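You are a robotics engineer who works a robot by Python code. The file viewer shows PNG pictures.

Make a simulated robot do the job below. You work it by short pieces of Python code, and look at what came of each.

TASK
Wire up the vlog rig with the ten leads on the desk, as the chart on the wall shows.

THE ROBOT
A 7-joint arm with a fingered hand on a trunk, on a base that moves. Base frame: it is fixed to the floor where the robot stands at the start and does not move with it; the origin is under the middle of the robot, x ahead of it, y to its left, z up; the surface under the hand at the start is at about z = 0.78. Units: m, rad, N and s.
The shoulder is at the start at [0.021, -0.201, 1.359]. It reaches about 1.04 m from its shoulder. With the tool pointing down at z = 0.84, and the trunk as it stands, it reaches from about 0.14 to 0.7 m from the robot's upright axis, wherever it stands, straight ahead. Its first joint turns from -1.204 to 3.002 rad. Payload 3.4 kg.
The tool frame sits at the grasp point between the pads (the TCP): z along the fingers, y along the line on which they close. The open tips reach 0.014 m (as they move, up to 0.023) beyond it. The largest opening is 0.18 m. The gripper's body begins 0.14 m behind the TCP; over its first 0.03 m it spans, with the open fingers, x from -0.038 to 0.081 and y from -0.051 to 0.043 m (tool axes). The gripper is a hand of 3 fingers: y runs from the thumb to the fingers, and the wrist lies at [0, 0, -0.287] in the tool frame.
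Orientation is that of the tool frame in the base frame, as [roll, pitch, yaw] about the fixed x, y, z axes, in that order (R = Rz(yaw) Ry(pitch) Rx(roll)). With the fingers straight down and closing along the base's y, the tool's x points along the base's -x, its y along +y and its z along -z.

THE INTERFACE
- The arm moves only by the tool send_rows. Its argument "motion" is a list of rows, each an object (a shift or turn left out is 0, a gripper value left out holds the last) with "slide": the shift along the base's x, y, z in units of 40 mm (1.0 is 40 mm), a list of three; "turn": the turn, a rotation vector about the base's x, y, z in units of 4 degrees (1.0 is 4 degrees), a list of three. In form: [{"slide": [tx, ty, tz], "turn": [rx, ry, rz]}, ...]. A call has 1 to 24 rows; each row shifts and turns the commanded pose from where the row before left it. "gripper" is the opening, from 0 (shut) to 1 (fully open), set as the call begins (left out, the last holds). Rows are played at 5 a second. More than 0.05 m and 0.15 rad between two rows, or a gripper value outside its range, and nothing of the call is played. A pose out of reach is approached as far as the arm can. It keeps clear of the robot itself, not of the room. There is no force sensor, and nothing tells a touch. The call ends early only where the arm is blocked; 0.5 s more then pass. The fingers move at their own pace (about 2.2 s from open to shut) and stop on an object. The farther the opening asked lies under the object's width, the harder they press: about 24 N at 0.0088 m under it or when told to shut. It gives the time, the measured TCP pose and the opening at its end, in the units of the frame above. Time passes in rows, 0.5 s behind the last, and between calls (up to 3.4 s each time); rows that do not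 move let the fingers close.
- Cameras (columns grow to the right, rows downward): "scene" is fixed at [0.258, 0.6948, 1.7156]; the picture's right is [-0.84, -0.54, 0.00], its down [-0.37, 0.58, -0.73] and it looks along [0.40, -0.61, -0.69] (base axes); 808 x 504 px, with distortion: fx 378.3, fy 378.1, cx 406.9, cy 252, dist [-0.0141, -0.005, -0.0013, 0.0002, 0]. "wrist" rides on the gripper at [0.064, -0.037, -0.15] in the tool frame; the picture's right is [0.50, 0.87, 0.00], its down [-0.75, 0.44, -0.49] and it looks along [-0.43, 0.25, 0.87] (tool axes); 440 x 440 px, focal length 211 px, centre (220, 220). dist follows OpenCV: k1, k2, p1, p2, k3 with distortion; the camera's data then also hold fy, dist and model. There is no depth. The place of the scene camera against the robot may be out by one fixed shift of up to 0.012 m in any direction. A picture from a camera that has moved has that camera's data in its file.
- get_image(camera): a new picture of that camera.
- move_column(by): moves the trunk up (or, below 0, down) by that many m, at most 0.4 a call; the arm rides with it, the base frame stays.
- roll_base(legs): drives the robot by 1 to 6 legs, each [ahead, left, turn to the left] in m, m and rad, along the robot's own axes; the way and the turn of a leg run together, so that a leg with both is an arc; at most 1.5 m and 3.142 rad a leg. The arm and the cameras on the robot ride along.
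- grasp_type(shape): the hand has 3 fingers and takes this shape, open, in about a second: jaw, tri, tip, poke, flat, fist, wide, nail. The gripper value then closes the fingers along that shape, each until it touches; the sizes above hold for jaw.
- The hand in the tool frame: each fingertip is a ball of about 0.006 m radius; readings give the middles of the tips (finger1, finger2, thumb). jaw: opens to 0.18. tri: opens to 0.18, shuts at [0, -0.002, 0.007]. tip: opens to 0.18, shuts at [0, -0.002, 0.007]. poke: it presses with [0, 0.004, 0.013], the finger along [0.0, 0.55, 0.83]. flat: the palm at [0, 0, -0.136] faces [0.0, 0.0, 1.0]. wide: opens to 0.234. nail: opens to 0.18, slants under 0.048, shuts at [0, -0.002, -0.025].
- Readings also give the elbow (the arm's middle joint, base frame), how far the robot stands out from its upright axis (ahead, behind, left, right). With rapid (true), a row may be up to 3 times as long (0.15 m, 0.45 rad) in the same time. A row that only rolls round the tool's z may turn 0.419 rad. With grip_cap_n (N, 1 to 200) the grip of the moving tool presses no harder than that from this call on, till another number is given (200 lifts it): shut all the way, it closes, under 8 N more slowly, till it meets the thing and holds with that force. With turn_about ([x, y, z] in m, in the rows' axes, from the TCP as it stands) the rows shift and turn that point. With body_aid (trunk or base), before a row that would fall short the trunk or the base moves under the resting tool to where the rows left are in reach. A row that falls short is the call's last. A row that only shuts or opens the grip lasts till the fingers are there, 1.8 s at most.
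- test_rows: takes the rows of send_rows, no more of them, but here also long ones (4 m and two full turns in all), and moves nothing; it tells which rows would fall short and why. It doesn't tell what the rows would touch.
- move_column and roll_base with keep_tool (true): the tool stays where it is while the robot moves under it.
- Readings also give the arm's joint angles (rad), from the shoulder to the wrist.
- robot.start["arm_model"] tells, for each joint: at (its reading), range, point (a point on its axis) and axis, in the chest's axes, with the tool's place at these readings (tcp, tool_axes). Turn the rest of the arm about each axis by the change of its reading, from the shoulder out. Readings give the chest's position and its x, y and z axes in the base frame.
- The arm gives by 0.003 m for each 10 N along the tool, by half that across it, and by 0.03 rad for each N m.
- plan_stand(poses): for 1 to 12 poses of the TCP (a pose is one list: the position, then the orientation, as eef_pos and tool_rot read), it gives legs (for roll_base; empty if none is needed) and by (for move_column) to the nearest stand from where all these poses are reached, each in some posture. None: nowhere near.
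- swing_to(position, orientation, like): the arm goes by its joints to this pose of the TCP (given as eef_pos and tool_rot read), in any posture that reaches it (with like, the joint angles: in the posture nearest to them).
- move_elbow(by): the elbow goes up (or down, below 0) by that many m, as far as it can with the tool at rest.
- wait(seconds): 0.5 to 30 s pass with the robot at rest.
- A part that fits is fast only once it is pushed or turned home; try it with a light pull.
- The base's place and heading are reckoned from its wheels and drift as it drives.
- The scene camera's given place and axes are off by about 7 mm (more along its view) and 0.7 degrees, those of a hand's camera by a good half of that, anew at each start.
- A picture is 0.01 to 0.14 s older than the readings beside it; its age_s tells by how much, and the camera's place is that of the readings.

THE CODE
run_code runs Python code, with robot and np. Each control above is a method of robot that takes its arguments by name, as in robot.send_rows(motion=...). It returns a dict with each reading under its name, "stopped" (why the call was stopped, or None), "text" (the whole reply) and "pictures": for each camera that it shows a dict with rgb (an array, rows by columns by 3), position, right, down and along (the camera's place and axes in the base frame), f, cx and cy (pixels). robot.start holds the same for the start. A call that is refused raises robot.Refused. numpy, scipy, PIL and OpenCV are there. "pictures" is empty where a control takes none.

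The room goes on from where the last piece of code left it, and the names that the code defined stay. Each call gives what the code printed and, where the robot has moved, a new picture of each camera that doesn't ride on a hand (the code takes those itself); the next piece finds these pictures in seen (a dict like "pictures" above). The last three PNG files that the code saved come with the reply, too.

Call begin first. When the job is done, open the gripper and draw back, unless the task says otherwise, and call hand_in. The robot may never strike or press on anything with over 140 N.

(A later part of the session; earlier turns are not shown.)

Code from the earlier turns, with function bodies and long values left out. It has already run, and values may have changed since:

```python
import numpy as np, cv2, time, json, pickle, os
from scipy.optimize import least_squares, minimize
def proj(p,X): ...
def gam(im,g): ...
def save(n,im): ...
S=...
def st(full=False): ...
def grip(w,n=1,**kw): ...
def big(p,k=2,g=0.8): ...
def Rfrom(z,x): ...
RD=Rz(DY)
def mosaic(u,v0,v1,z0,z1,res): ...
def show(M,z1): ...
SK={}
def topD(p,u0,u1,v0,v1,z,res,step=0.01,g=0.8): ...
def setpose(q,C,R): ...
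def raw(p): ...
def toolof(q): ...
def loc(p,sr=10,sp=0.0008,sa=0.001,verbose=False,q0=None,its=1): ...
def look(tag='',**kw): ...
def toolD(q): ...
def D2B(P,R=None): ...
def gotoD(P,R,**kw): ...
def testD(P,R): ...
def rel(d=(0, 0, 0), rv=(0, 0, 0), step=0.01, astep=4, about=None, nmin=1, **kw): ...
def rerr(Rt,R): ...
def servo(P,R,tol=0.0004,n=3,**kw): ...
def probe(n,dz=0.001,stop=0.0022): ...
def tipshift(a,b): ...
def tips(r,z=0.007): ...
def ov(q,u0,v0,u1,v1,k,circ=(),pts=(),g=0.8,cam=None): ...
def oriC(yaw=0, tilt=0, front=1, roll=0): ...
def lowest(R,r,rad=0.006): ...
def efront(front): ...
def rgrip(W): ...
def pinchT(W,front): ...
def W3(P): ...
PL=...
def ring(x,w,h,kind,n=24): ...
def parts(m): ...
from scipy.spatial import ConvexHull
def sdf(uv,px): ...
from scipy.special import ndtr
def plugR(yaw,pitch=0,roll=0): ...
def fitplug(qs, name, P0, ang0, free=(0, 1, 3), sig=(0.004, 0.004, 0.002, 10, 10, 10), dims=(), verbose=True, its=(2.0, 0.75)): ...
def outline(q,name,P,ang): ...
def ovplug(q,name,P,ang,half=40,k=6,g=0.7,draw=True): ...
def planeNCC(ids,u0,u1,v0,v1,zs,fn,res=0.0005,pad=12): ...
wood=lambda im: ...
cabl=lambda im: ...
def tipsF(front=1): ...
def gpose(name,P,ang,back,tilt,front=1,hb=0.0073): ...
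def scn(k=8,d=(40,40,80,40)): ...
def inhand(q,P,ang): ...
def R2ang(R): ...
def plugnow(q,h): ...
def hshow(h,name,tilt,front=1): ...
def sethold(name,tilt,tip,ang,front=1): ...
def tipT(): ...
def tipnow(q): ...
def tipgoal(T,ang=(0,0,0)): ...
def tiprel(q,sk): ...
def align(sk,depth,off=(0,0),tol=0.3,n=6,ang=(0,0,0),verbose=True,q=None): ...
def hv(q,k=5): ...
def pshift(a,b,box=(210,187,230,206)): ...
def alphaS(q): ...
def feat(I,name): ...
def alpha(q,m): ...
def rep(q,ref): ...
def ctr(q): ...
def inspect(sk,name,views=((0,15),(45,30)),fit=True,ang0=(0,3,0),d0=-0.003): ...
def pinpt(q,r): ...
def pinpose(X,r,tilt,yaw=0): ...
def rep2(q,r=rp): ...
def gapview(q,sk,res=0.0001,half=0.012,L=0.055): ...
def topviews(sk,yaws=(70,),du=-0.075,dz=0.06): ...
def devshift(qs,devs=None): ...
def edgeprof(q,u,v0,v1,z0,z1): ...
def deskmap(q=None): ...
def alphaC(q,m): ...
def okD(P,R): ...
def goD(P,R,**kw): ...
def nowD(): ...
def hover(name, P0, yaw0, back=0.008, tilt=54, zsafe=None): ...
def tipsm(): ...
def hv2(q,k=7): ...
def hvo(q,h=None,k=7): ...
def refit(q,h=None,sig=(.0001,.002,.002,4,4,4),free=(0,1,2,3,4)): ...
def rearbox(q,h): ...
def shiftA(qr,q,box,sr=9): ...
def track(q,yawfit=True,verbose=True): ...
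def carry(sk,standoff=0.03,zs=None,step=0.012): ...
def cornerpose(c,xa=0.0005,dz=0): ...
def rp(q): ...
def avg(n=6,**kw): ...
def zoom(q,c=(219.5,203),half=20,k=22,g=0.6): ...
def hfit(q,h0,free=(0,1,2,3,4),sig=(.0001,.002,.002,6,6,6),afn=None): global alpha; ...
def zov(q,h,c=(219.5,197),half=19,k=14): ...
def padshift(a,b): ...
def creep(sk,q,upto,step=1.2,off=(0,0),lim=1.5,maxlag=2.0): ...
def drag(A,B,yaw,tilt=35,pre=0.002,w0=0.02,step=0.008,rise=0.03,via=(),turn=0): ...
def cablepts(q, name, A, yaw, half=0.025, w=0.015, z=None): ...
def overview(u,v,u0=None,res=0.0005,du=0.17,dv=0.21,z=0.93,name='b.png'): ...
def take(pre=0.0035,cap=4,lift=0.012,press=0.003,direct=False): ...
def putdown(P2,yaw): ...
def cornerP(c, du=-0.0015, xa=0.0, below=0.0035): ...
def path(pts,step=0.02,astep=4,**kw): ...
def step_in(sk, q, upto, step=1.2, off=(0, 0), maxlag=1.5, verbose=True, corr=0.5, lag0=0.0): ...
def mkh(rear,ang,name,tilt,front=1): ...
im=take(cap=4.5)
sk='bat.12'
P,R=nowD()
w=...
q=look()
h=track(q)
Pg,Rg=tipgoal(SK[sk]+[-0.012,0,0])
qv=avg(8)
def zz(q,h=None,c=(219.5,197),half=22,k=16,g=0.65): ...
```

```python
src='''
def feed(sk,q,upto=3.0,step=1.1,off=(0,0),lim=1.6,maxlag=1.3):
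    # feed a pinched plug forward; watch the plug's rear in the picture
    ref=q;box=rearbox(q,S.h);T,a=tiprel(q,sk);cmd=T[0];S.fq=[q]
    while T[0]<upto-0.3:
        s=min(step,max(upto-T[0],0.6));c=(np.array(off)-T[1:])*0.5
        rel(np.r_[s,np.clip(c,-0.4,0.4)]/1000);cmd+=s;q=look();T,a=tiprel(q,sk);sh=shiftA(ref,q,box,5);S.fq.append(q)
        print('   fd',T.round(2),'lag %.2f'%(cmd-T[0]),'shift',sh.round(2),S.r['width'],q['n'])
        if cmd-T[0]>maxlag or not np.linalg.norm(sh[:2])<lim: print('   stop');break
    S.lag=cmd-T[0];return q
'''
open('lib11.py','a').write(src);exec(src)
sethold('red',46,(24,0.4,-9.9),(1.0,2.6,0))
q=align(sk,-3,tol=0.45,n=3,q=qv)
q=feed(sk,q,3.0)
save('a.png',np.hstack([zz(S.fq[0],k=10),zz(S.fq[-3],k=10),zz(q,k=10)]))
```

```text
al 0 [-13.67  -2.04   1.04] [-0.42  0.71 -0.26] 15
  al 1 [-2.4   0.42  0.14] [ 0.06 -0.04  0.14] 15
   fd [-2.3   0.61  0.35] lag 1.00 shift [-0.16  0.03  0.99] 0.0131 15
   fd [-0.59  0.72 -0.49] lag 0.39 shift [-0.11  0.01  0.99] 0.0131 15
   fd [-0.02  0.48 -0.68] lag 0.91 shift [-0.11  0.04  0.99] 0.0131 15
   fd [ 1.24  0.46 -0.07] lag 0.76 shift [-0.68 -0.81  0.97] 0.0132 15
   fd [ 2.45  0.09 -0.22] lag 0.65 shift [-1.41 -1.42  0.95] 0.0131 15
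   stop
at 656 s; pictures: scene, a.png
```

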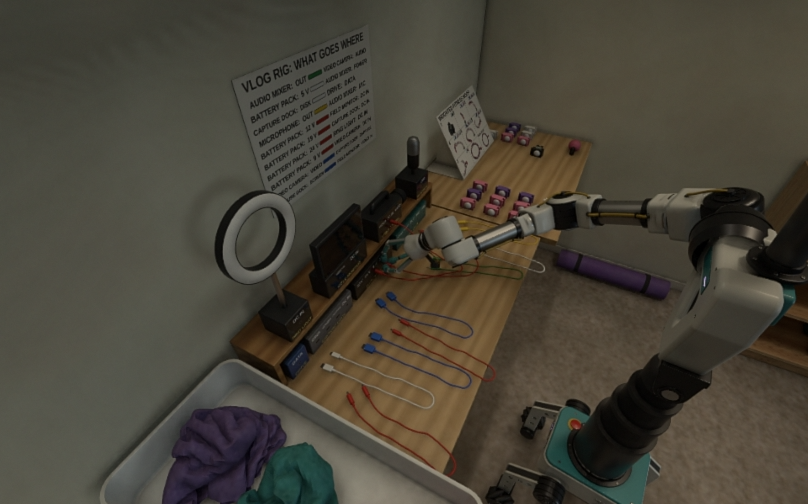

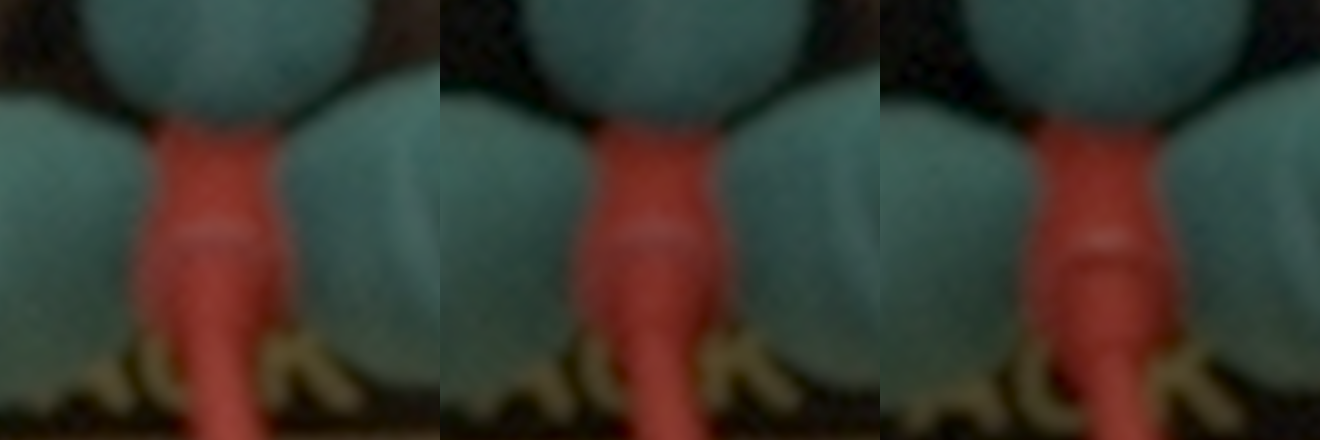

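```python
ref=S.fq[0];box=rearbox(ref,S.h)
for d in ([0.3,0.9,0.7],[1.0,0.3,0.2]):
    rel(np.array(d)/1000);q=look();print(tiprel(q,sk)[0].round(2),shiftA(ref,q,box,5).round(2),S.r['width'],tipsF())
save('a.png',np.hstack([zz(ref,k=10),zz(S.fq[-1],k=10),zz(q,k=10)]))
```

```text
[ 2.59 -0.04  0.47] [-2.37 -1.67  0.93] 0.0111 [[-6.5, -11.0, 7.0], [5.3, -0.5, 5.5], [-6.1, 10.3, 6.9]]
[ 3.02 -0.04  0.33] [-2.39 -2.06  0.94] 0.0111 [[-6.5, -11.0, 7.0], [5.3, -0.5, 5.5], [-6.1, 10.3, 6.9]]
at 657 s; pictures: scene, a.png
```

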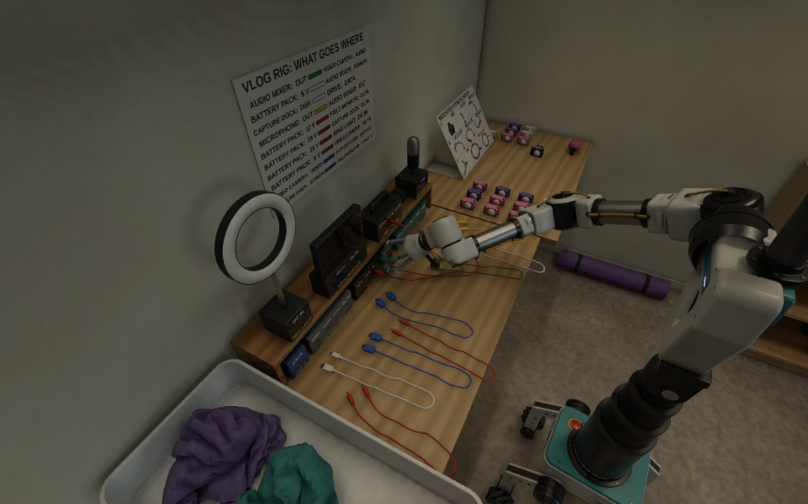

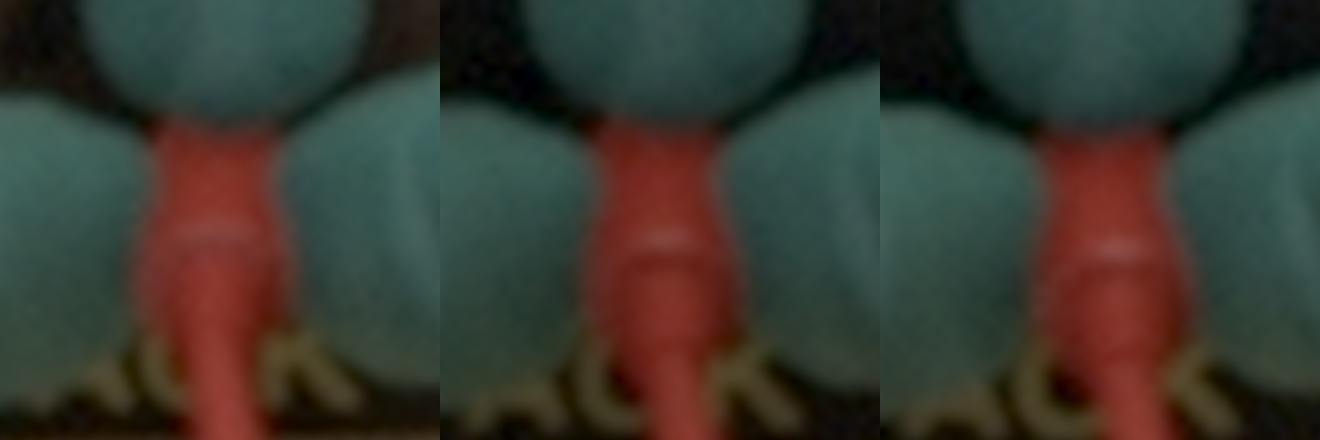

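```python
ims=[zz(q,k=10)]
for d in ([-1.3,-1.0,-0.8],[0,-1.5,0],[0,0,-1.5]):
    rel(np.array(d)/1000);q=look();print(tiprel(q,sk)[0].round(2),shiftA(ref,q,box,7).round(2),S.r['width'],tipsF());ims.append(zz(q,k=10))
save('a.png',np.hstack(ims))
```

```text
[ 2.66 -0.21  0.47] [-1.48 -1.68  0.94] 0.0111 [[-5.7, -9.7, 7.1], [5.3, -0.5, 5.5], [-5.7, 10.0, 6.9]]
[ 2.4  -1.3   0.22] [-1.96 -1.25  0.89] 0.0103 [[-5.7, -9.7, 7.1], [5.3, -0.5, 5.5], [-5.7, 10.0, 6.9]]
[ 2.57 -1.83 -0.63] [-3.54 -4.48  0.87] 0.0103 [[-5.7, -9.7, 7.1], [5.3, -0.5, 5.5], [-5.7, 10.0, 6.9]]
at 659 s; pictures: scene, a.png
```

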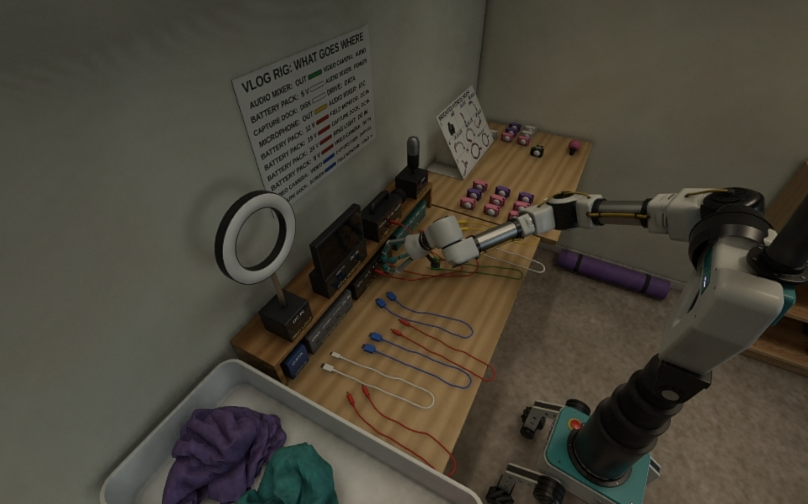

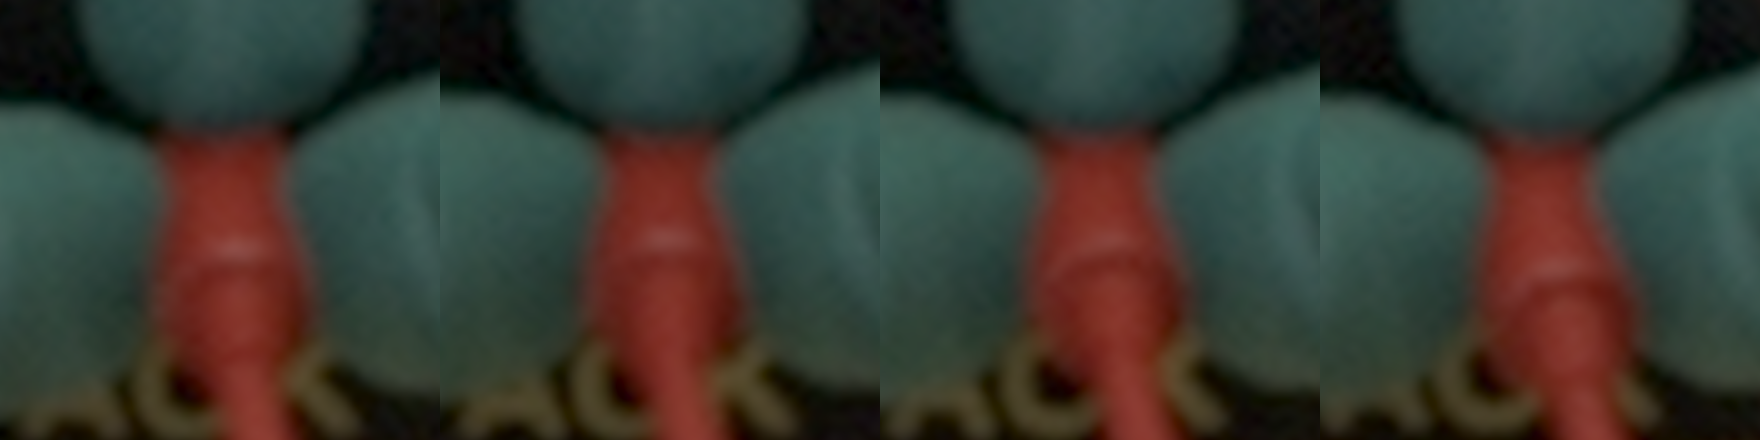

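```python
ims=[]
for d in ([0.6,1.7,2.2],):
    rel(np.array(d)/1000);q=look();print(tiprel(q,sk)[0].round(2),shiftA(ref,q,box,7).round(2),S.r['width'],tipsF());ims.append(hv2(q))
grip(0.032,n=3,grip_cap_n=5);q=look();ims.append(hv2(q))
save('a.png',np.hstack(ims));save('b.png',big(q,2)[::-1,::-1])
```

```text
[ 2.9  -0.99  0.1 ] [-3.67 -4.55  0.88] 0.0096 [[-5.7, -9.7, 7.1], [5.8, -0.1, 5.6], [-5.7, 10.0, 6.9]]
at 662 s; pictures: scene, a.png, b.png
```

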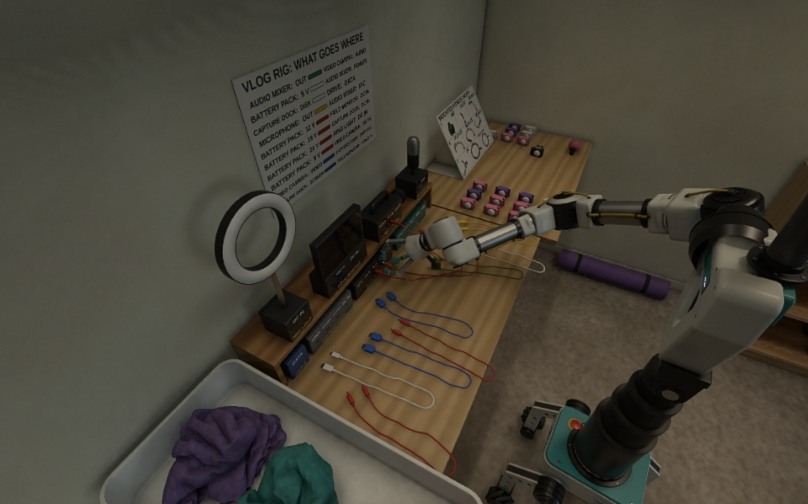

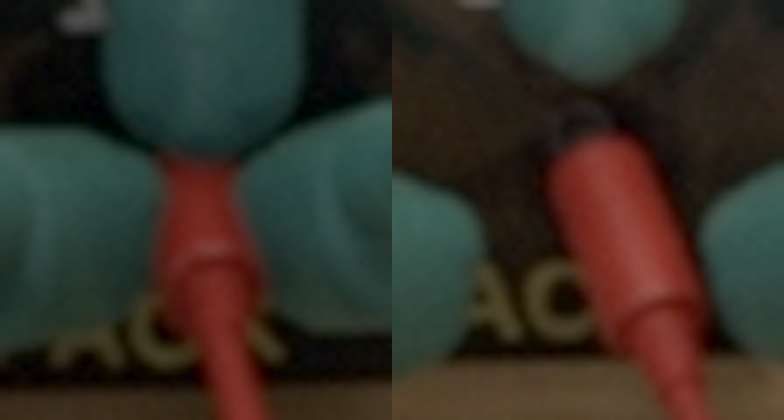

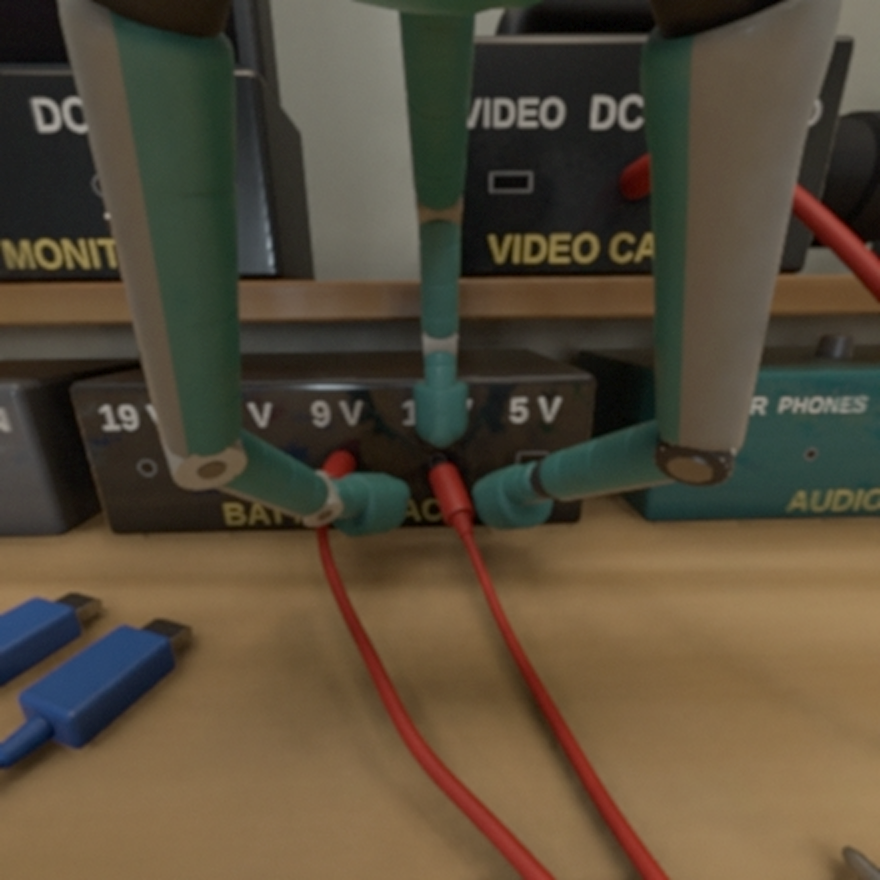

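```python
src='''
def fitgen(qs,name,fn,x0,sig,its=(2.0,1.2,0.75),afn=None):
    m=PL[name];x=np.array(x0,float);x0=x.copy();sig=np.array(sig,float);AW=[(afn or alpha)(q,m) for q in qs];pp=parts(m)
    def geo(x):
        P,a=fn(x);R=plugR(*a);return [(p@R.T+P)@RD.T for p in pp]
    for s in its:
        data=[]
        for q,(a,w) in zip(qs,AW):
            G_=geo(x);uv=proj(q,np.vstack(G_[:3]));lo=np.maximum(uv.min(0)-10,0).astype(int);hi=np.minimum(uv.max(0)+10,439).astype(int)
            if (hi-lo).min()<5: continue
            jj,ii=np.meshgrid(np.arange(lo[0],hi[0]+1),np.arange(lo[1],hi[1]+1));px=np.c_[jj.ravel(),ii.ravel()]
            d=np.min([sdf(proj(q,g),px) for g in G_[:2]],0);dc=sdf(proj(q,G_[2]),px);db=sdf(proj(q,G_[0]),px);dt=sdf(proj(q,G_[3]),px)
            k=(d<3*s+1)&((dc>2.5)|(d<-1))&((dt>1.0)|(db<-1.0)|(name not in('usbA','usbC','blue')))
            aa=a if s<1 else cv2.GaussianBlur(a,(0,0),np.sqrt(s*s-.5))
            data.append((q,px[k],aa[px[k,1],px[k,0]],w[px[k,1],px[k,0]]))
        def fun(y):
            G_=geo(y);r=[]
            for q,px,a,w in data:
                d=np.min([sdf(proj(q,g),px) for g in G_[:3]],0);r.append((ndtr(-d/s)-a)*w/0.2)
            return np.r_[np.concatenate(r),(y-x0)/sig]
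        r=least_squares(fun,x,loss='soft_l1',x_scale=1.0,max_nfev=25);x=r.x
    S.rms=np.sqrt(np.mean(r.fun**2))*0.2
    return x
def fitmouth(qs,sk,name,x0=None,sig=(2,8,8,3),afn=None):
    # x=(gap mm, yaw, pitch, roll)
    def fn(x):
        R=plugR(x[1],x[2],x[3]);return SK[sk]-R[:,0]*x[0]/1000,np.array(x[1:])
    x=fitgen(qs,name,fn,x0 if x0 is not None else (PL[name]['tl']*1000-3,0,10,0),sig,afn=afn)
    print(' mouth gap/yaw/pitch/roll',x.round(2),'rms %.3f'%S.rms);S.mx=x
    return fn(x)
def tripose(X,tilt,yaw=0,roll=0):
    # tool pose that puts the middle of the three tips at X
    R=oriC(yaw,tilt,1,roll);return np.array(X)-R@np.array([0,0,0.0065]),R
def tric(q):
    P,R=toolD(q);return P+R@np.array([0,0,0.0065])
'''
open('lib11.py','a').write(src);exec(src)
qm1=q
P,a=fitmouth([qm1],sk,'red',(6,12,15,0))
print(((tric(q)-SK[sk])*1000).round(1),((P-SK[sk])*1000).round(1))
save('a.png',ovplug(qm1,'red',P,a,30,10)[::-1,::-1])
```

```text
mouth gap/yaw/pitch/roll [ 8.33 14.38 20.23  1.5 ] rms 0.186
[-19.5  -0.5   4. ] [-7.6 -1.9 -2.9]
at 662 s; pictures: a.png
```

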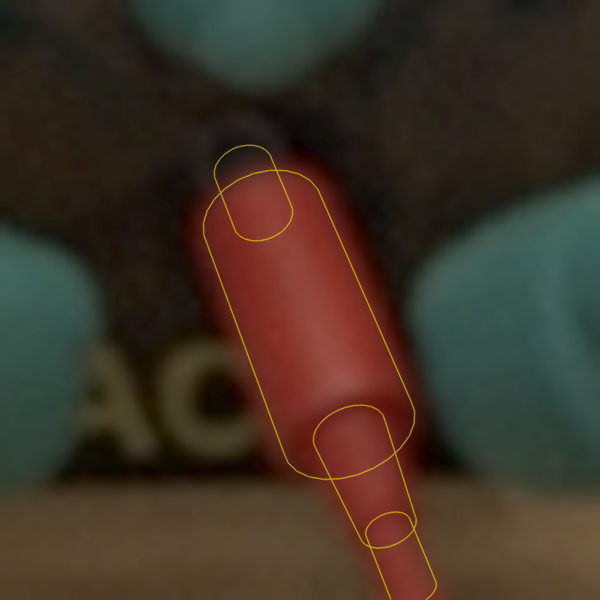

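```python
X=SK[sk]+np.array([-19.5,-2.5,-3.0])/1000
Pg,Rg=tripose(X,64,6);assert okD(Pg,Rg)
gotoD(Pg,Rg,step=0.005,astep=3);q=servo(Pg,Rg,tol=0.0006,n=2);qm2=q
print(((tric(q)-SK[sk])*1000).round(1),tipsF())
P,a=fitmouth([qm2],sk,'red',S.mx)
save('a.png',np.hstack([ovplug(qm2,'red',P,a,30,10,draw=False)[::-1,::-1],ovplug(qm2,'red',P,a,30,10)[::-1,::-1]]))
```

```text
[-19.5  -2.1  -0.5] [[-11.7, -18.5, 8.9], [25.3, -0.3, 7.8], [-11.3, 18.5, 6.0]]
 mouth gap/yaw/pitch/roll [ 9.32 13.88 19.41  1.57] rms 0.152
at 666 s; pictures: scene, a.png
```

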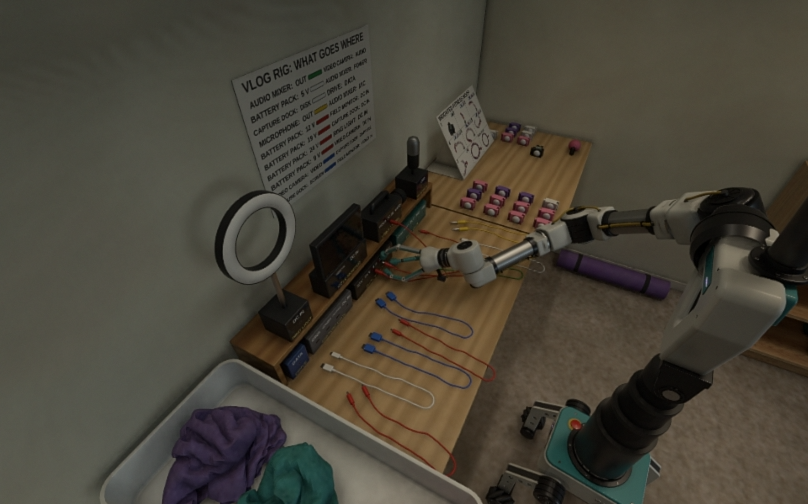

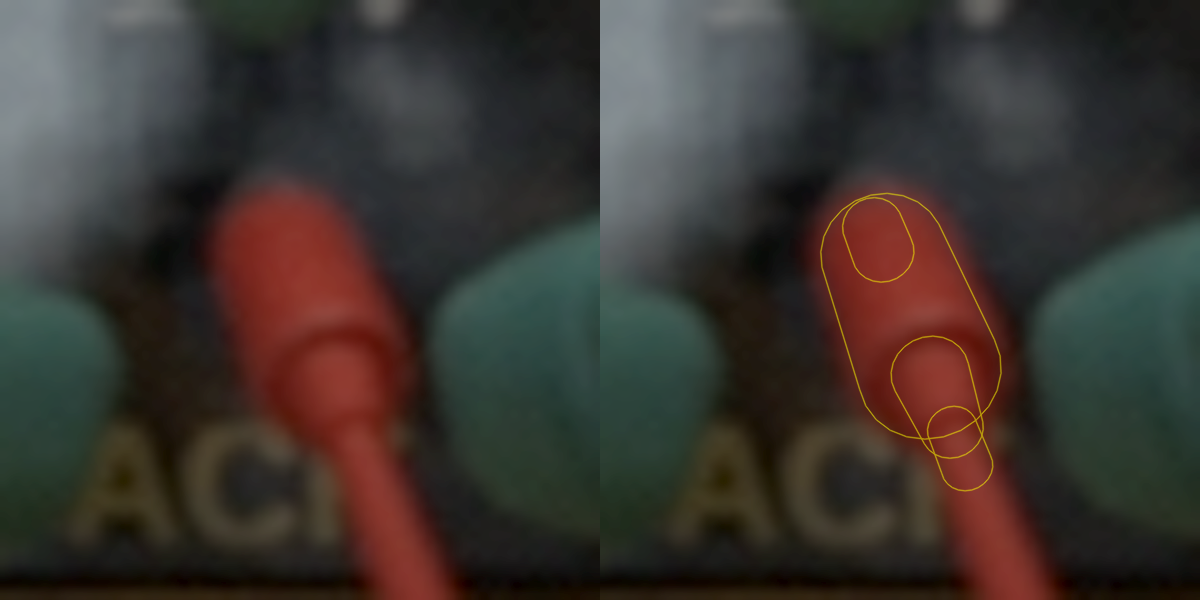

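```python
def perr(q,Pg,Rg):
    P,R=toolD(q);return ((P-Pg)*1000).round(2),rerr(R,Rg).round(2)
print(perr(q,Pg,Rg),q['n'],q['sd']*1000);st(1)
for k in range(2):
    Pn,Rn=toolD(q);rel(Pg-Pn,rerr(Rg,Rn));q=look();print(perr(q,Pg,Rg),q['n'],tipsF())
save('a.png',big(q,2)[::-1,::-1])
```

```text
(array([0.02, 0.43, 2.47]), array([-0.23, -0.09,  0.26])) 14 [0.0735 0.0655 0.0511]
t 666.2 pos [0.8186, -0.0123, 0.8182] rot [2.346, 0.895, 2.426] w 0.0311 jaw
 tips [[0.0194, 0.0102, 0.0089], [-0.0218, 0.0129, 0.0078], [0.0005, -0.0217, 0.006]] 
 q [0.934, 0.414, -1.395, 1.379, -0.185, -0.763, 0.374] elbow [0.3236, -0.3272, 0.9846] trunk [-0.32, 0.222] base [-0.003, 0.0006, -0.003] chest [0.0192, -0.0033, 1.2135]
(array([ 1.43, -0.19, -0.81]), array([-0.05, -0.3 , -0.08])) 14 [[-10.6, -19.3, 7.5], [24.2, -0.5, 7.6], [-11.3, 18.5, 6.0]]
(array([ 0.58, -0.44, -0.8 ]), array([0.33, 0.34, 0.1 ])) 14 [[-10.5, -19.6, 7.8], [24.1, 0.6, 8.0], [-11.3, 18.5, 6.0]]
at 668 s; pictures: scene, a.png
```

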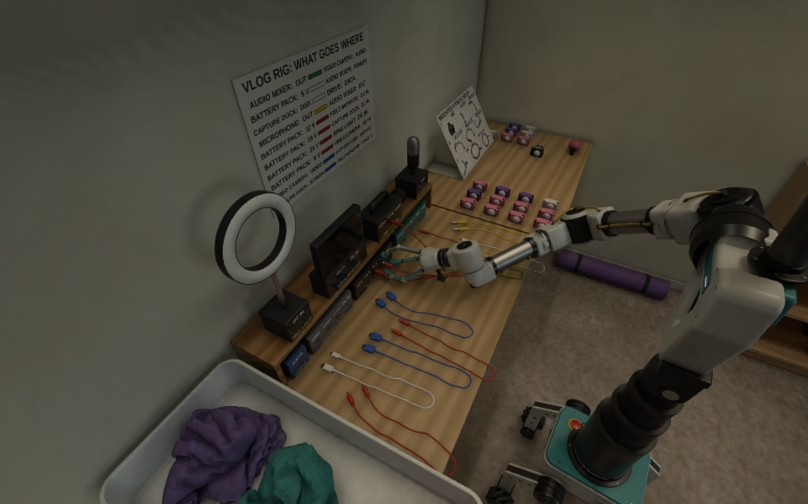

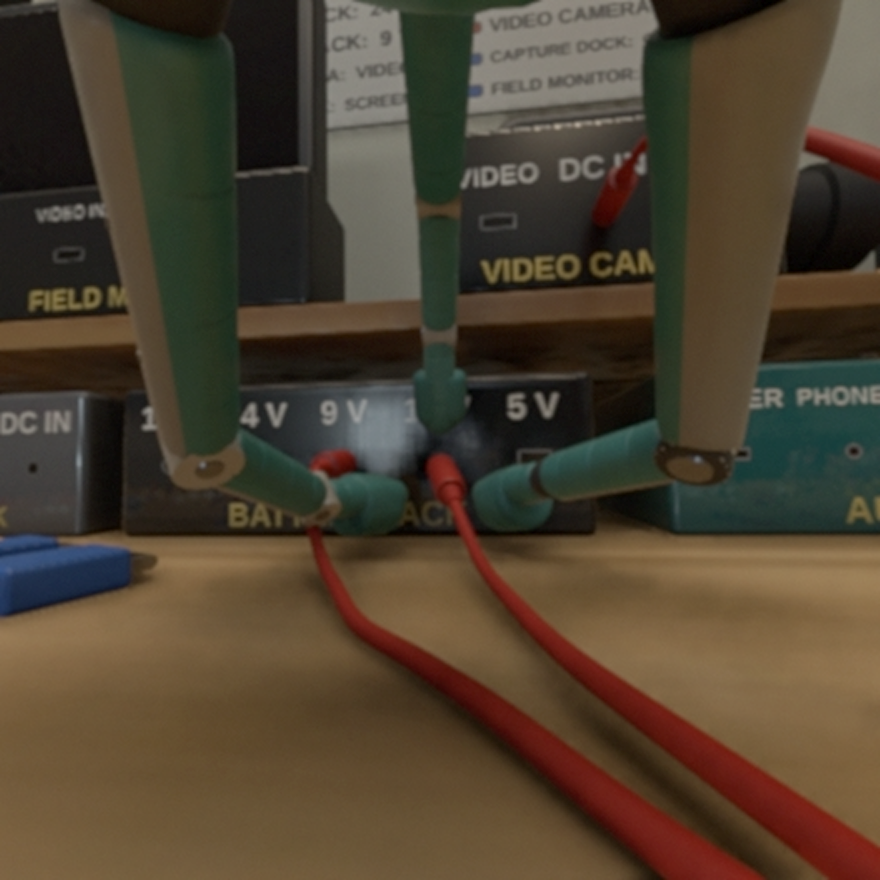

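```python
ims=[hv2(q)]
grip(0.018,n=3,grip_cap_n=5);q=look();ims.append(hv2(q));print(((tric(q)-SK[sk])*1000).round(1),tipsF(),S.r['width'])
grip(0.0,n=4,grip_cap_n=5);q=look();ims.append(hv2(q));print(((tric(q)-SK[sk])*1000).round(1),tipsF(),S.r['width'])
save('a.png',np.hstack(ims))
```

```text
[-17.5  -5.   -5.4] [[-6.9, -13.4, 7.3], [16.2, 0.8, 7.0], [-7.8, 12.7, 7.2]] 0.0186
[-17.7  -4.8  -4.9] [[-6.4, -10.4, 6.7], [11.6, 0.9, 7.2], [-5.8, 10.0, 7.7]] 0.0135
at 671 s; pictures: scene, a.png
```

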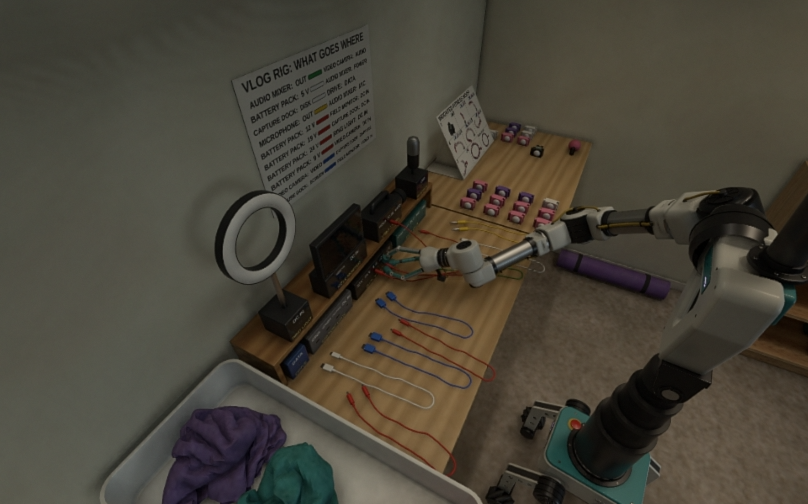

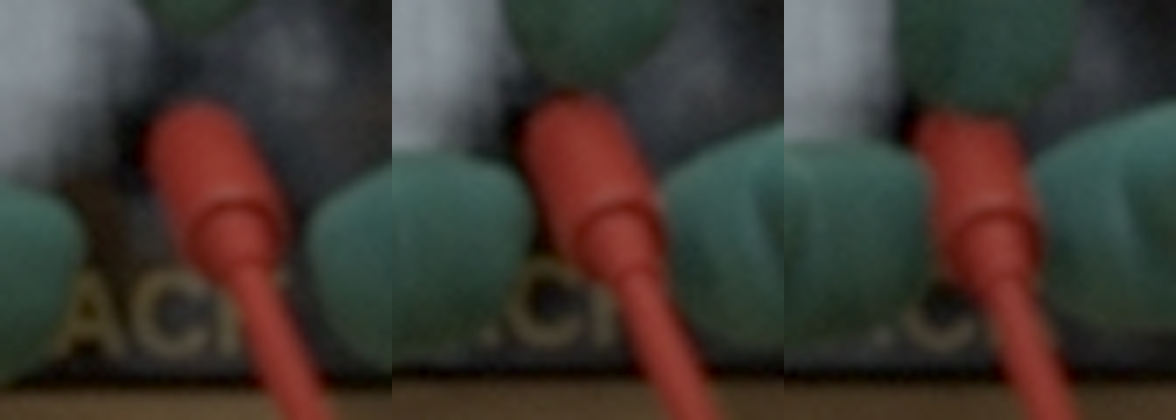

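```python
ims=[]
def tr(q): print(((tric(q)-SK[sk])*1000).round(1),R2ang(toolD(q)[1]@oriC(0,64,1).T).round(1),tipsF(),S.r['width'])
rel(np.array([-0.3,2.4,2.0])/1000);q=look();ims.append(hv2(q));tr(q)
rel(np.array([0.3,2.2,2.0])/1000);q=look();ims.append(hv2(q));tr(q)
grip(0.0,n=3,grip_cap_n=12);q=look();ims.append(hv2(q));tr(q)
save('a.png',np.hstack(ims))
```

```text
[-17.9  -2.9  -3.3] [ 5.9 -0.5  0.2] [[-6.4, -10.4, 6.7], [10.3, 0.2, 6.5], [-5.8, 10.0, 7.7]] 0.0133
[-18.   -0.8  -1.2] [ 5.9 -0.6  0.3] [[-5.6, -10.1, 6.4], [9.8, 0.4, 5.3], [-5.8, 10.0, 7.7]] 0.0133
[-17.7  -0.5  -0.8] [ 5.9 -0.5  0.2] [[-6.1, -9.6, 7.4], [7.6, -0.8, 5.7], [-5.7, 9.2, 5.8]] 0.0132
at 673 s; pictures: scene, a.png
```

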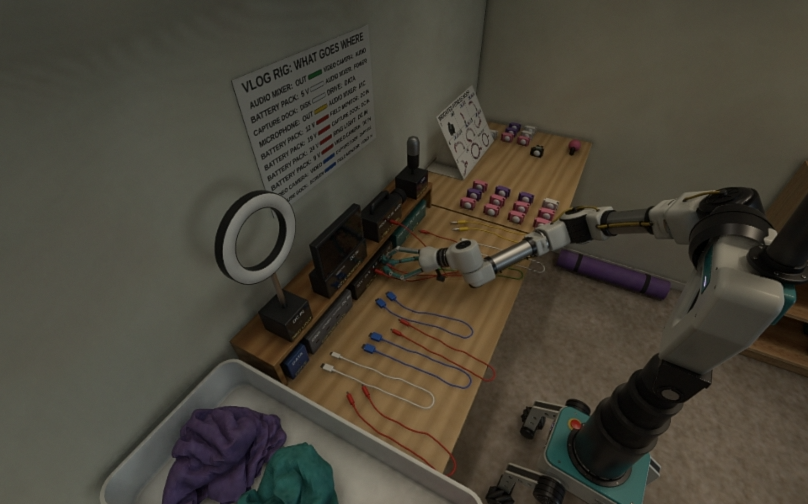

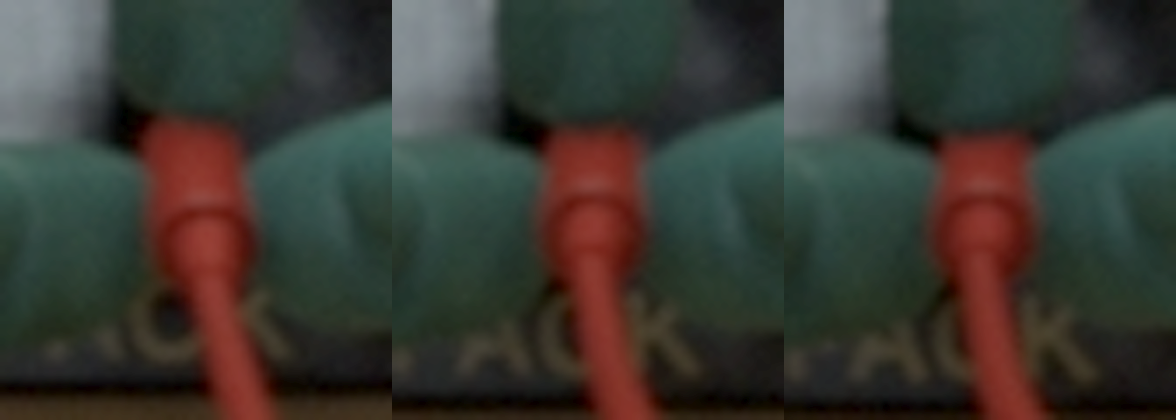

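```python
qv=avg(6)
P,a=fitmouth([qv],sk,'red',(6.5,3,12,0),sig=(0.5,8,8,1))
S.name='red';S.tilt=64;S.h=inhand(qv,P,a);print(hshow(S.h,'red',64))
save('a.png',np.hstack([zz(qv),zz(qv,S.h)]))
```

```text
mouth gap/yaw/pitch/roll [ 6.45  4.01 16.03  0.19] rms 0.151
tip [25.45 -1.34 -1.31] rear [ -7.6   -0.29 -11.13] ang [-1.82 16.54 -0.04]
at 673 s; pictures: a.png
```

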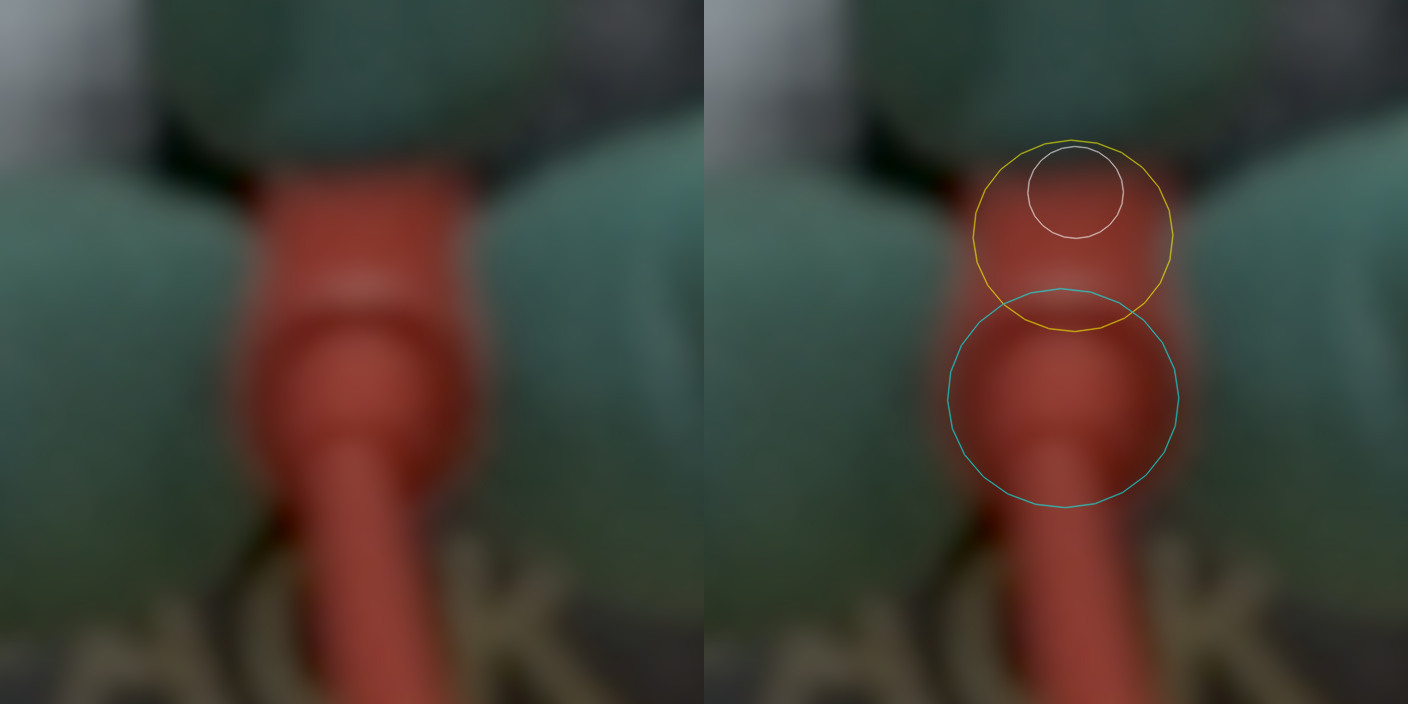

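```python
ims=[]
for d in ([-0.3,0.6,2.5],[-0.2,0.4,2.3]):
    rel(np.array(d)/1000);q=look();tr(q)
    P,a=fitmouth([q],sk,'red',(6.5,S.mx[1],S.mx[2]-5,0),sig=(0.5,8,8,1));S.h=inhand(q,P,a);print(hshow(S.h,'red',64));ims.append(zz(q,S.h,k=12))
save('a.png',np.hstack(ims))
```

```text
[-18.3  -0.2   1.7] [ 5.9 -0.5  0.2] [[-6.1, -9.6, 7.4], [7.0, -0.7, 5.8], [-5.7, 9.2, 5.8]] 0.0124
 mouth gap/yaw/pitch/roll [ 6.23  3.07  9.79 -0.2 ] rms 0.147
tip [26.3  -1.75 -3.99] rear [ -7.6   -0.11 -10.19] ang [-2.77 10.34 -0.4 ]
[-18.3   0.2   3.5] [ 5.9 -0.6  0.2] [[-6.1, -9.6, 7.4], [5.3, 0.0, 6.2], [-5.7, 9.2, 5.8]] 0.0123
 mouth gap/yaw/pitch/roll [6.51 2.28 5.83 0.08] rms 0.187
tip [26.01 -2.24 -5.94] rear [-8.2  -0.11 -9.82] ang [-3.56  6.47 -0.13]
at 675 s; pictures: scene, a.png
```

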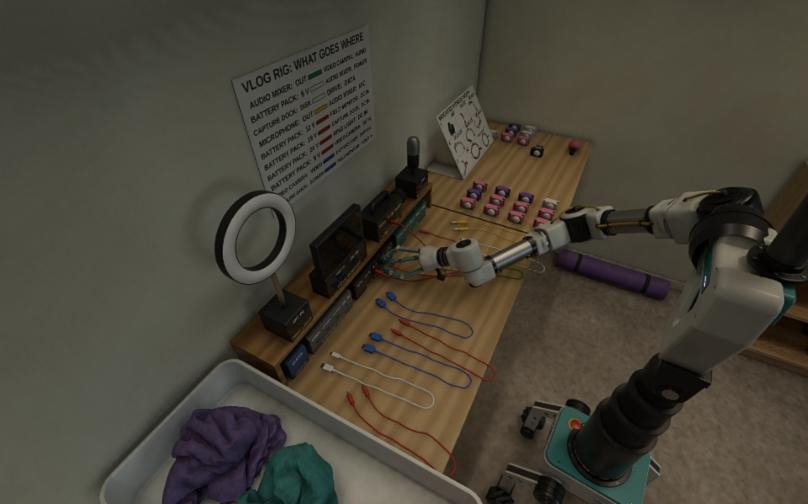

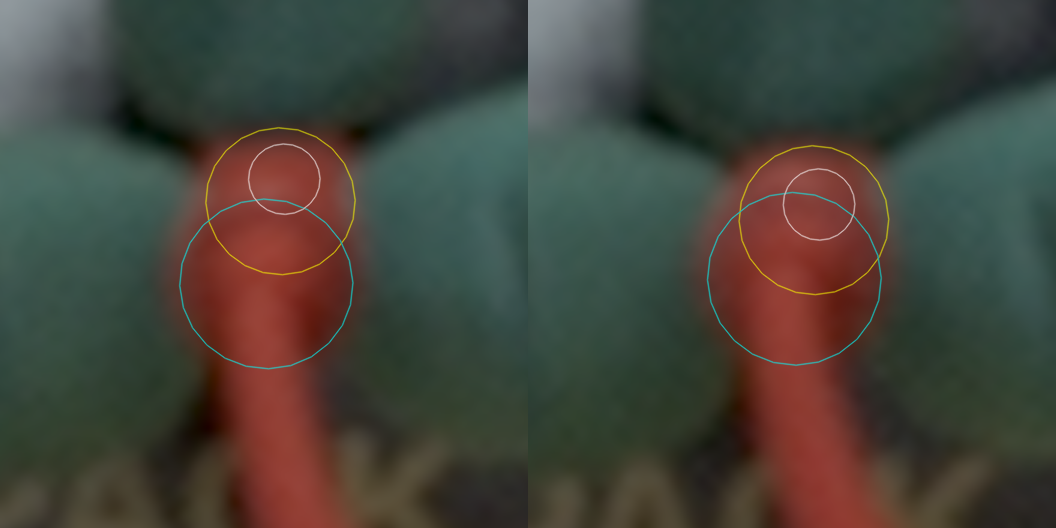

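```python
ims=[]
for d in ([1.2,0.6,1.0],[1.3,0,0.5],[1.0,0,0]):
    rel(np.array(d)/1000);q=look();tr(q);ims.append(hv2(q))
rel([-0.0015,0,0])
grip(0.03,n=3,grip_cap_n=5);q=look();tr(q);ims.append(hv2(q))
P,a=fitmouth([q],sk,'red',(5.5,3,8,0),sig=(1,8,8,1))
save('a.png',np.hstack(ims))
```

```text
[-18.    0.3   3.7] [ 5.8 -0.6  0.3] [[-6.1, -8.2, 7.5], [5.0, 1.6, 5.8], [-5.8, 11.3, 6.0]] 0.0122
[-16.9   0.6   4.7] [ 5.8 -0.6  0.3] [[-6.1, -8.2, 7.5], [5.0, 1.6, 5.8], [-5.8, 11.3, 6.0]] 0.0121
[-16.3   0.7   4.6] [ 5.8 -0.7  0.3] [[-6.1, -8.2, 7.5], [5.0, 1.6, 5.8], [-5.8, 11.3, 6.0]] 0.0123
[-15.9   1.9   5.1] [ 5.9 -0.5  0.3] [[-10.8, -19.6, 7.7], [19.9, -0.3, 6.0], [-11.6, 19.5, 6.9]] 0.0296
 mouth gap/yaw/pitch/roll [ 5.01  3.72  9.96 -0.08] rms 0.173
at 679 s; pictures: scene, a.png
```

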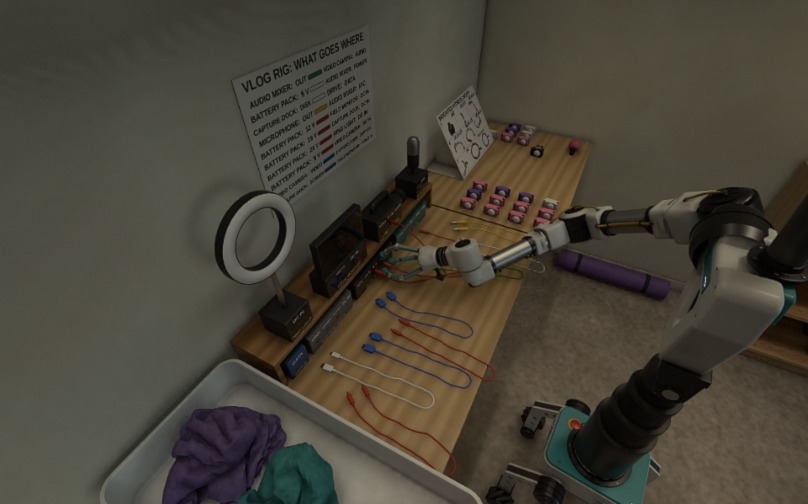

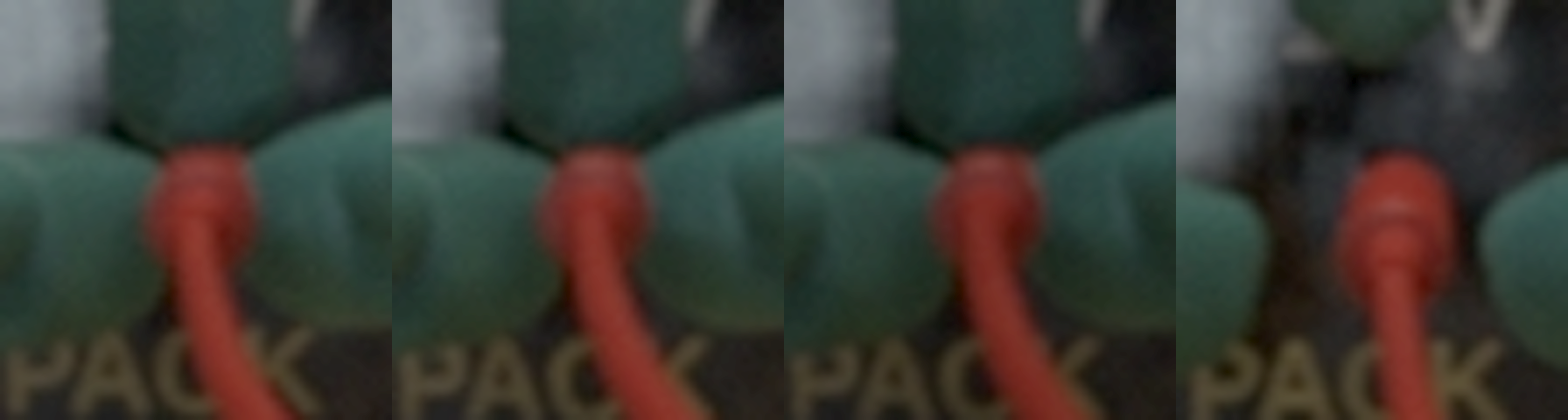

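```python
src='''
def servo2(P,R,tol=0.5,n=4,verbose=False,gain=0.85):
    for k in range(n+1):
        q=look();Pn,Rn=toolD(q);e=np.array(P)-Pn;a=rerr(R,Rn)
        if verbose: print('   sv',(e*1000).round(2),a.round(2),q['n'])
        if (np.abs(e).max()*1000<tol and np.linalg.norm(a)<0.8) or k==n: break
        rel(e*(gain if np.linalg.norm(e)<0.003 else 1),a if np.linalg.norm(a)>0.5 else (0,0,0))
    if np.abs(e).max()*1000>2*tol: print('   servo left',(e*1000).round(2),a.round(2))
    return q
def tr(q,tilt=None): print('  c',((tric(q)-SK[sk])*1000).round(1),R2ang(toolD(q)[1]@oriC(0,tilt or S.tilt,1).T).round(1),tipsF(),S.r['width'])
'''
open('lib11.py','a').write(src);exec(src)
Pg,Rg=tripose(SK[sk]+np.array([-18.5,-1.0,-4.8])/1000,63,3)
q=servo2(Pg,Rg,verbose=True);ims=[hv2(q)];tr(q)
grip(0.017,n=3,grip_cap_n=5);q=look();ims.append(hv2(q));tr(q)
grip(0.0,n=4,grip_cap_n=5);q=look();ims.append(hv2(q));tr(q)
P,a=fitmouth([q],sk,'red',S.mx,sig=(0.5,8,8,1));S.h=inhand(q,P,a);print(hshow(S.h,'red',64))
save('a.png',np.hstack(ims))
```

```text
sv [-2.55 -2.6  -9.82] [-0.31  0.45 -2.93] 15
   sv [ 0.09 -1.03 -0.72] [ 0.2   0.04 -0.07] 13
   sv [-0.62  0.13  0.29] [ 0.21 -0.1  -0.07] 13
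   sv [-0.32  0.81  0.77] [ 0.21 -0.07 -0.05] 13
   sv [-0.19  0.78  0.7 ] [ 0.22 -0.08 -0.05] 13
  c [-18.3  -1.8  -5.5] [ 3.  -1.1 -0.2] [[-9.4, -18.9, 7.9], [22.2, -0.1, 8.1], [-11.6, 19.5, 6.9]] 0.0298
  c [-18.1  -1.9  -4.7] [ 3.  -1.1 -0.3] [[-8.1, -12.8, 7.7], [15.0, 1.2, 7.0], [-7.8, 13.4, 7.0]] 0.0166
  c [-18.5  -1.8  -4.3] [ 3.1 -1.  -0.3] [[-6.2, -11.1, 7.9], [12.0, 0.0, 7.1], [-4.7, 7.8, 8.0]] 0.008
 mouth gap/yaw/pitch/roll [ 5.93  2.82 22.31 -0.18] rms 0.159
tip [26.66  0.78  2.83] rear [ -5.02   0.98 -10.84] ang [-0.36 23.35  0.13]
at 684 s; pictures: scene, a.png
```

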